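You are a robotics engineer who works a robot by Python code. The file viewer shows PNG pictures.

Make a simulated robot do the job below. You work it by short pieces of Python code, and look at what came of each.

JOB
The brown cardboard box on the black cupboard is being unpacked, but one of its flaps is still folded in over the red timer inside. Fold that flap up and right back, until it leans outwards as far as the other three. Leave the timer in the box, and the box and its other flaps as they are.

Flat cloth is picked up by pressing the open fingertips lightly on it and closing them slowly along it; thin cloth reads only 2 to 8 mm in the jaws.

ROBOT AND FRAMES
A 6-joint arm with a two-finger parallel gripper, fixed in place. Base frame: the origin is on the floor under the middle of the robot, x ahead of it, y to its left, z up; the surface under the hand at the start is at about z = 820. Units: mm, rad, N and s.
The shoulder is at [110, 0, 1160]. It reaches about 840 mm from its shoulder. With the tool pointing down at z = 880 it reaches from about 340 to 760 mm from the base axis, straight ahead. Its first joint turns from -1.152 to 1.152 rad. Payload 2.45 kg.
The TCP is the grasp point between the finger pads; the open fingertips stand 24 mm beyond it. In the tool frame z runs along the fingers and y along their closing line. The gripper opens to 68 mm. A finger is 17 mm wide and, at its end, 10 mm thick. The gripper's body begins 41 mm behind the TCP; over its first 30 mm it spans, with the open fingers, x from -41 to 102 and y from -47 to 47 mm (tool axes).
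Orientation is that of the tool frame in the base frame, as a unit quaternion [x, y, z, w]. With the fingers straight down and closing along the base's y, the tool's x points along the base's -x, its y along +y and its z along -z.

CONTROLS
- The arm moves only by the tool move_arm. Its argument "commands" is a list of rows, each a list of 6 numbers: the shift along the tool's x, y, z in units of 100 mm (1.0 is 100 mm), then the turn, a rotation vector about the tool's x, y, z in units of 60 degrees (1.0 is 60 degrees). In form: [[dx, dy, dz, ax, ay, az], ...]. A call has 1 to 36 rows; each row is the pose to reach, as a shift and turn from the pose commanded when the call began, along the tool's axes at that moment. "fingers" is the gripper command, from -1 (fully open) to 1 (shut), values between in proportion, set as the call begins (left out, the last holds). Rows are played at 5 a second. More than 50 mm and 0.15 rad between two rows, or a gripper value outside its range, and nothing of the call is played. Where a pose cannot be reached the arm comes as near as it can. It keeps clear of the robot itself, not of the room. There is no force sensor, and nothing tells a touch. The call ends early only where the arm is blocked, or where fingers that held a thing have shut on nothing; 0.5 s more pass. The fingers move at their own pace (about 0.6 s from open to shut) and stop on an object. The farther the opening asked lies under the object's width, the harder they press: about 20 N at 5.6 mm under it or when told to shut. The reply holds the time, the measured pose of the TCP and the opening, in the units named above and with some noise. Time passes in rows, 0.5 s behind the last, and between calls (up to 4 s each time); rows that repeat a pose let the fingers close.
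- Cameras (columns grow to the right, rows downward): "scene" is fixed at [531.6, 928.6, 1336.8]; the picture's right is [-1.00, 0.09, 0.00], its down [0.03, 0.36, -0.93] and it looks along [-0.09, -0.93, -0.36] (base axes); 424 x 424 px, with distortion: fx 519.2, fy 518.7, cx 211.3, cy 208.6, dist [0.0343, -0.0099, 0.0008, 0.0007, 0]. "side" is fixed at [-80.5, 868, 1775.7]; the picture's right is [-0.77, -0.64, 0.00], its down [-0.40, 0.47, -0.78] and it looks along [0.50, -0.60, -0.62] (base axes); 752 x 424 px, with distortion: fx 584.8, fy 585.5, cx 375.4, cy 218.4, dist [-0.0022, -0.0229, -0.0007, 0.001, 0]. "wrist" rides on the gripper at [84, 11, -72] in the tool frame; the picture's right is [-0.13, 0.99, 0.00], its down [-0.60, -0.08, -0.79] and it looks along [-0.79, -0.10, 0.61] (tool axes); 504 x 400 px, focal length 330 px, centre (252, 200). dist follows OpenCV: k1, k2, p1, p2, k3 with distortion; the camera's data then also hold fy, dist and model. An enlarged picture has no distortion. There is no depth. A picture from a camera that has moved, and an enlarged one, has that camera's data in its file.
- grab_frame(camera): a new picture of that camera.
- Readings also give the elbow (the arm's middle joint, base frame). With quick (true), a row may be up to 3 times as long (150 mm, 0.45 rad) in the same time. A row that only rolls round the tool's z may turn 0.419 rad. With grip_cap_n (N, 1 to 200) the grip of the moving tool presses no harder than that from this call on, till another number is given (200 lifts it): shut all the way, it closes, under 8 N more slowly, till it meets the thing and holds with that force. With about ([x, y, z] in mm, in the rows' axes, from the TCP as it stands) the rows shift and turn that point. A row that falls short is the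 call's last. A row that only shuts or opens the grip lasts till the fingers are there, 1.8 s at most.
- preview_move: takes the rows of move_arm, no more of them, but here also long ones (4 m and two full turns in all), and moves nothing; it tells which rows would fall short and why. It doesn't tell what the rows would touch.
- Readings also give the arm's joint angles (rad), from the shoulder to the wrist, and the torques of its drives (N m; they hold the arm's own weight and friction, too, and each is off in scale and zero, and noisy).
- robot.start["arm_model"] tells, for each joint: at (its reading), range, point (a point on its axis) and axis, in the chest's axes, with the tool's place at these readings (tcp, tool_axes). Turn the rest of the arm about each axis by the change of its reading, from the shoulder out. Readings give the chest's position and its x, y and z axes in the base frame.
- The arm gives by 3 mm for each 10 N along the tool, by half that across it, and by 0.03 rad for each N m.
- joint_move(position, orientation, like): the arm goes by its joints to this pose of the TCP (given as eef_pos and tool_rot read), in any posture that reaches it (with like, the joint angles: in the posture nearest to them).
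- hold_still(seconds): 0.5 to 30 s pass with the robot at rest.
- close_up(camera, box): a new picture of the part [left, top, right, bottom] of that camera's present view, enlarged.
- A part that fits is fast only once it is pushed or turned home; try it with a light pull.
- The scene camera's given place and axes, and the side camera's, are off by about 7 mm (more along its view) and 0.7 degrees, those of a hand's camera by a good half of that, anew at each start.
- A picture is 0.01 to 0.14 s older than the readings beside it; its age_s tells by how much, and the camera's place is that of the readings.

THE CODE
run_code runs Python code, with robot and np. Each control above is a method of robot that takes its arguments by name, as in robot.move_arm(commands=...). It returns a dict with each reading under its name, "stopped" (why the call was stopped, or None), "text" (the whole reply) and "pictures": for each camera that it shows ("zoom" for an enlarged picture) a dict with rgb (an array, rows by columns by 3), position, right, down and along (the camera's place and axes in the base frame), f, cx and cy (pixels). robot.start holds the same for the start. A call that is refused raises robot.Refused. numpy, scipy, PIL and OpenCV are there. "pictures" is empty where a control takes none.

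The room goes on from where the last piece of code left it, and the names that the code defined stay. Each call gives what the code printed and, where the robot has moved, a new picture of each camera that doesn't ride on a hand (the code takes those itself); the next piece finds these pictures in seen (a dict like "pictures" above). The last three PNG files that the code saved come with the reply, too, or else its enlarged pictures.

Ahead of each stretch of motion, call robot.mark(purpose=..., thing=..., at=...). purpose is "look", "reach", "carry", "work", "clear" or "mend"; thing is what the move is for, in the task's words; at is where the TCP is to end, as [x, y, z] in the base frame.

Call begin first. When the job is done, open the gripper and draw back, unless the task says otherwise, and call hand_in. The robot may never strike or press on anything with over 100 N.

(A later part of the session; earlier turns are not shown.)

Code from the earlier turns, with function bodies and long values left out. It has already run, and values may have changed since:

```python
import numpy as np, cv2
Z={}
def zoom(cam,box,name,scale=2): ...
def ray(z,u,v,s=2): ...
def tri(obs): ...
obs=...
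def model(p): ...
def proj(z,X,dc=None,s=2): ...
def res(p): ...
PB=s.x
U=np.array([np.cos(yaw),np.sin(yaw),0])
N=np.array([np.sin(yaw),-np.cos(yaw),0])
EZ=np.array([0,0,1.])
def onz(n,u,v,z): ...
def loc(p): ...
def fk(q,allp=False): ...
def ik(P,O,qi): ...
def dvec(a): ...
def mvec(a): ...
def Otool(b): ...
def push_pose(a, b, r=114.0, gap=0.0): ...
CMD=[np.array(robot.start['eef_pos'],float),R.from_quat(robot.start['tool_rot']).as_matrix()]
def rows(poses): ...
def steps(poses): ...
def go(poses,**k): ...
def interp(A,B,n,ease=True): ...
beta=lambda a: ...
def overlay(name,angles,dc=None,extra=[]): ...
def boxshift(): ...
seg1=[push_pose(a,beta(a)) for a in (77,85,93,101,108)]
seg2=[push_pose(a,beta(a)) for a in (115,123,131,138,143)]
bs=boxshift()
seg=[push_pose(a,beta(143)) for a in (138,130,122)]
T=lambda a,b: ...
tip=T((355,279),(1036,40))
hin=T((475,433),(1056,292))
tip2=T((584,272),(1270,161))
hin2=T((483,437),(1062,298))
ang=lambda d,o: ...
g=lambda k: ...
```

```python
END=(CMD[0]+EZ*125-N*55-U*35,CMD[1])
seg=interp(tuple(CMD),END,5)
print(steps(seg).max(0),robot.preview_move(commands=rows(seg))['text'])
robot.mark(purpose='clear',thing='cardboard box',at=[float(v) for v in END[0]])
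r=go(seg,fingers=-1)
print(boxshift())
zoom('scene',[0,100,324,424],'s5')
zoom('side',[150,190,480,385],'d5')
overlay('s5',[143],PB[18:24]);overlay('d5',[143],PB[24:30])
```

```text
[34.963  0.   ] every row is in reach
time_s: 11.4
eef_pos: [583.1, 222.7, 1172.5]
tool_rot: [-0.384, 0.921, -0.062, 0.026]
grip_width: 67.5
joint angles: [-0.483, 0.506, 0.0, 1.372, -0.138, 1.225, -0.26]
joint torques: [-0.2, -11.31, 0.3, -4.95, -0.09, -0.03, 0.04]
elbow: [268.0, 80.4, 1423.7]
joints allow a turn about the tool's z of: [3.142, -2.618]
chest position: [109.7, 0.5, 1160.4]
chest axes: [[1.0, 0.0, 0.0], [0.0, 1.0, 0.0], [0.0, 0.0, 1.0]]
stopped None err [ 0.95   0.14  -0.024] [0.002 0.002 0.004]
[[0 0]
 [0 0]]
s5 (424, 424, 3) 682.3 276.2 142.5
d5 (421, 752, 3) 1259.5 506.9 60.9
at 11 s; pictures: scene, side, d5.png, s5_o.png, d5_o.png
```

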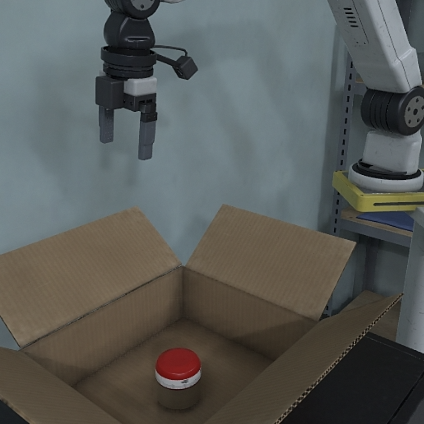

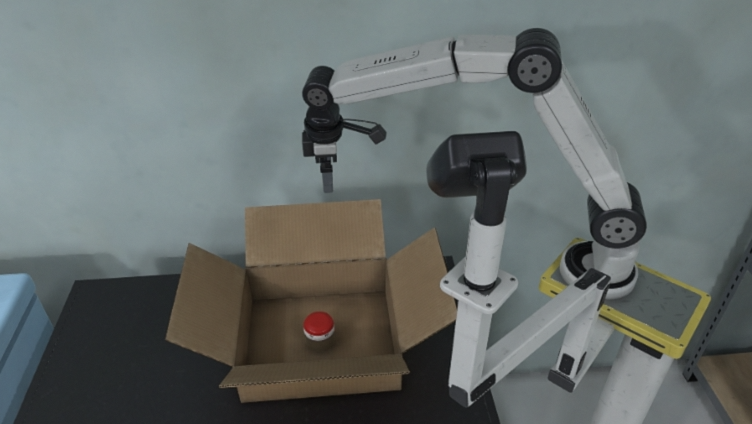

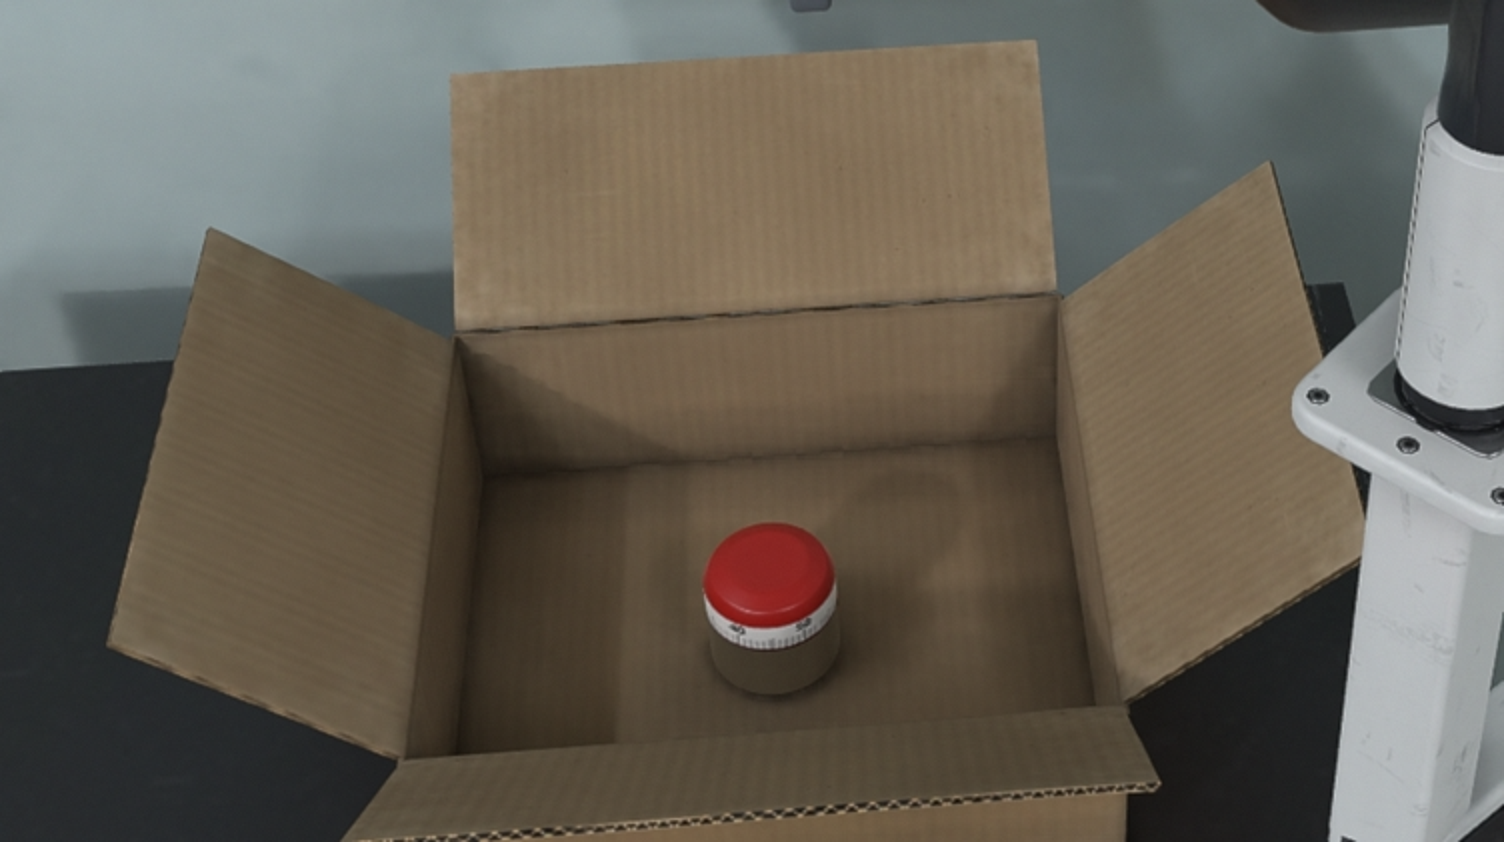

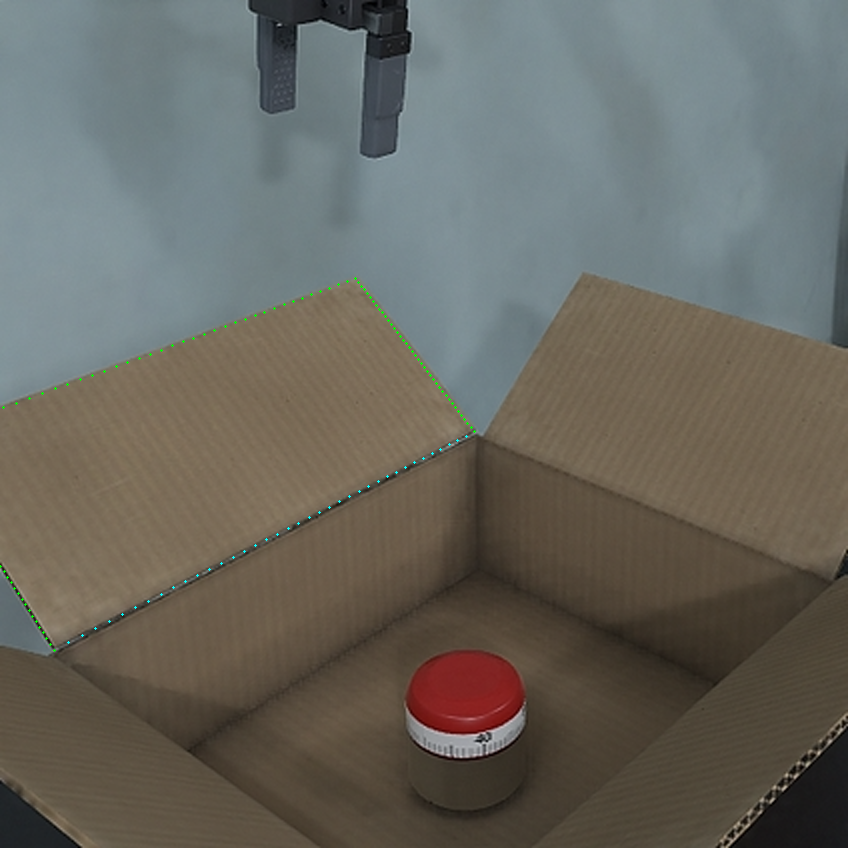

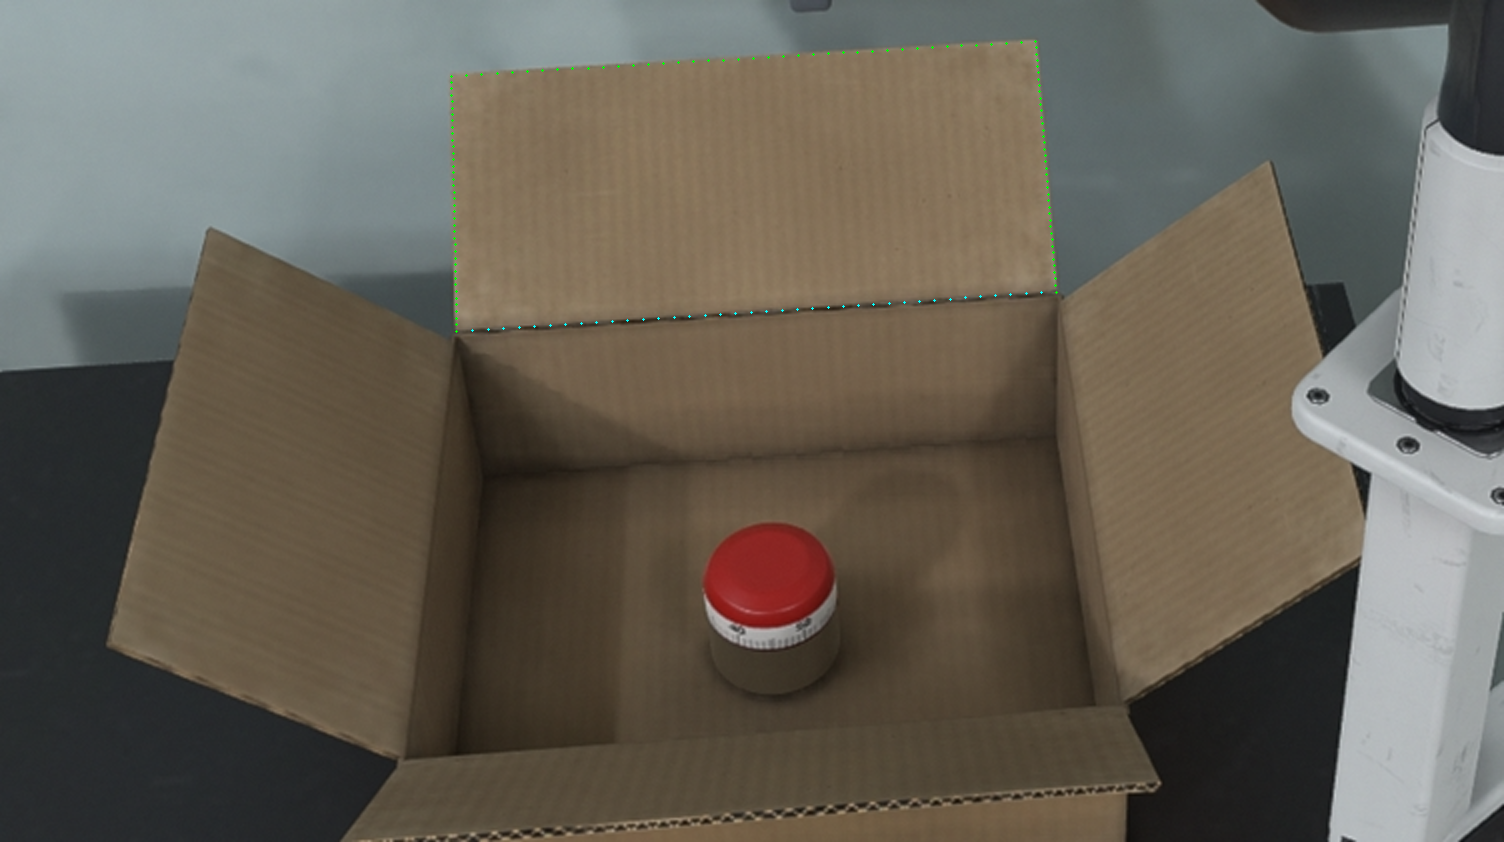

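Request:
hand_in()

```text
Handed in.
```

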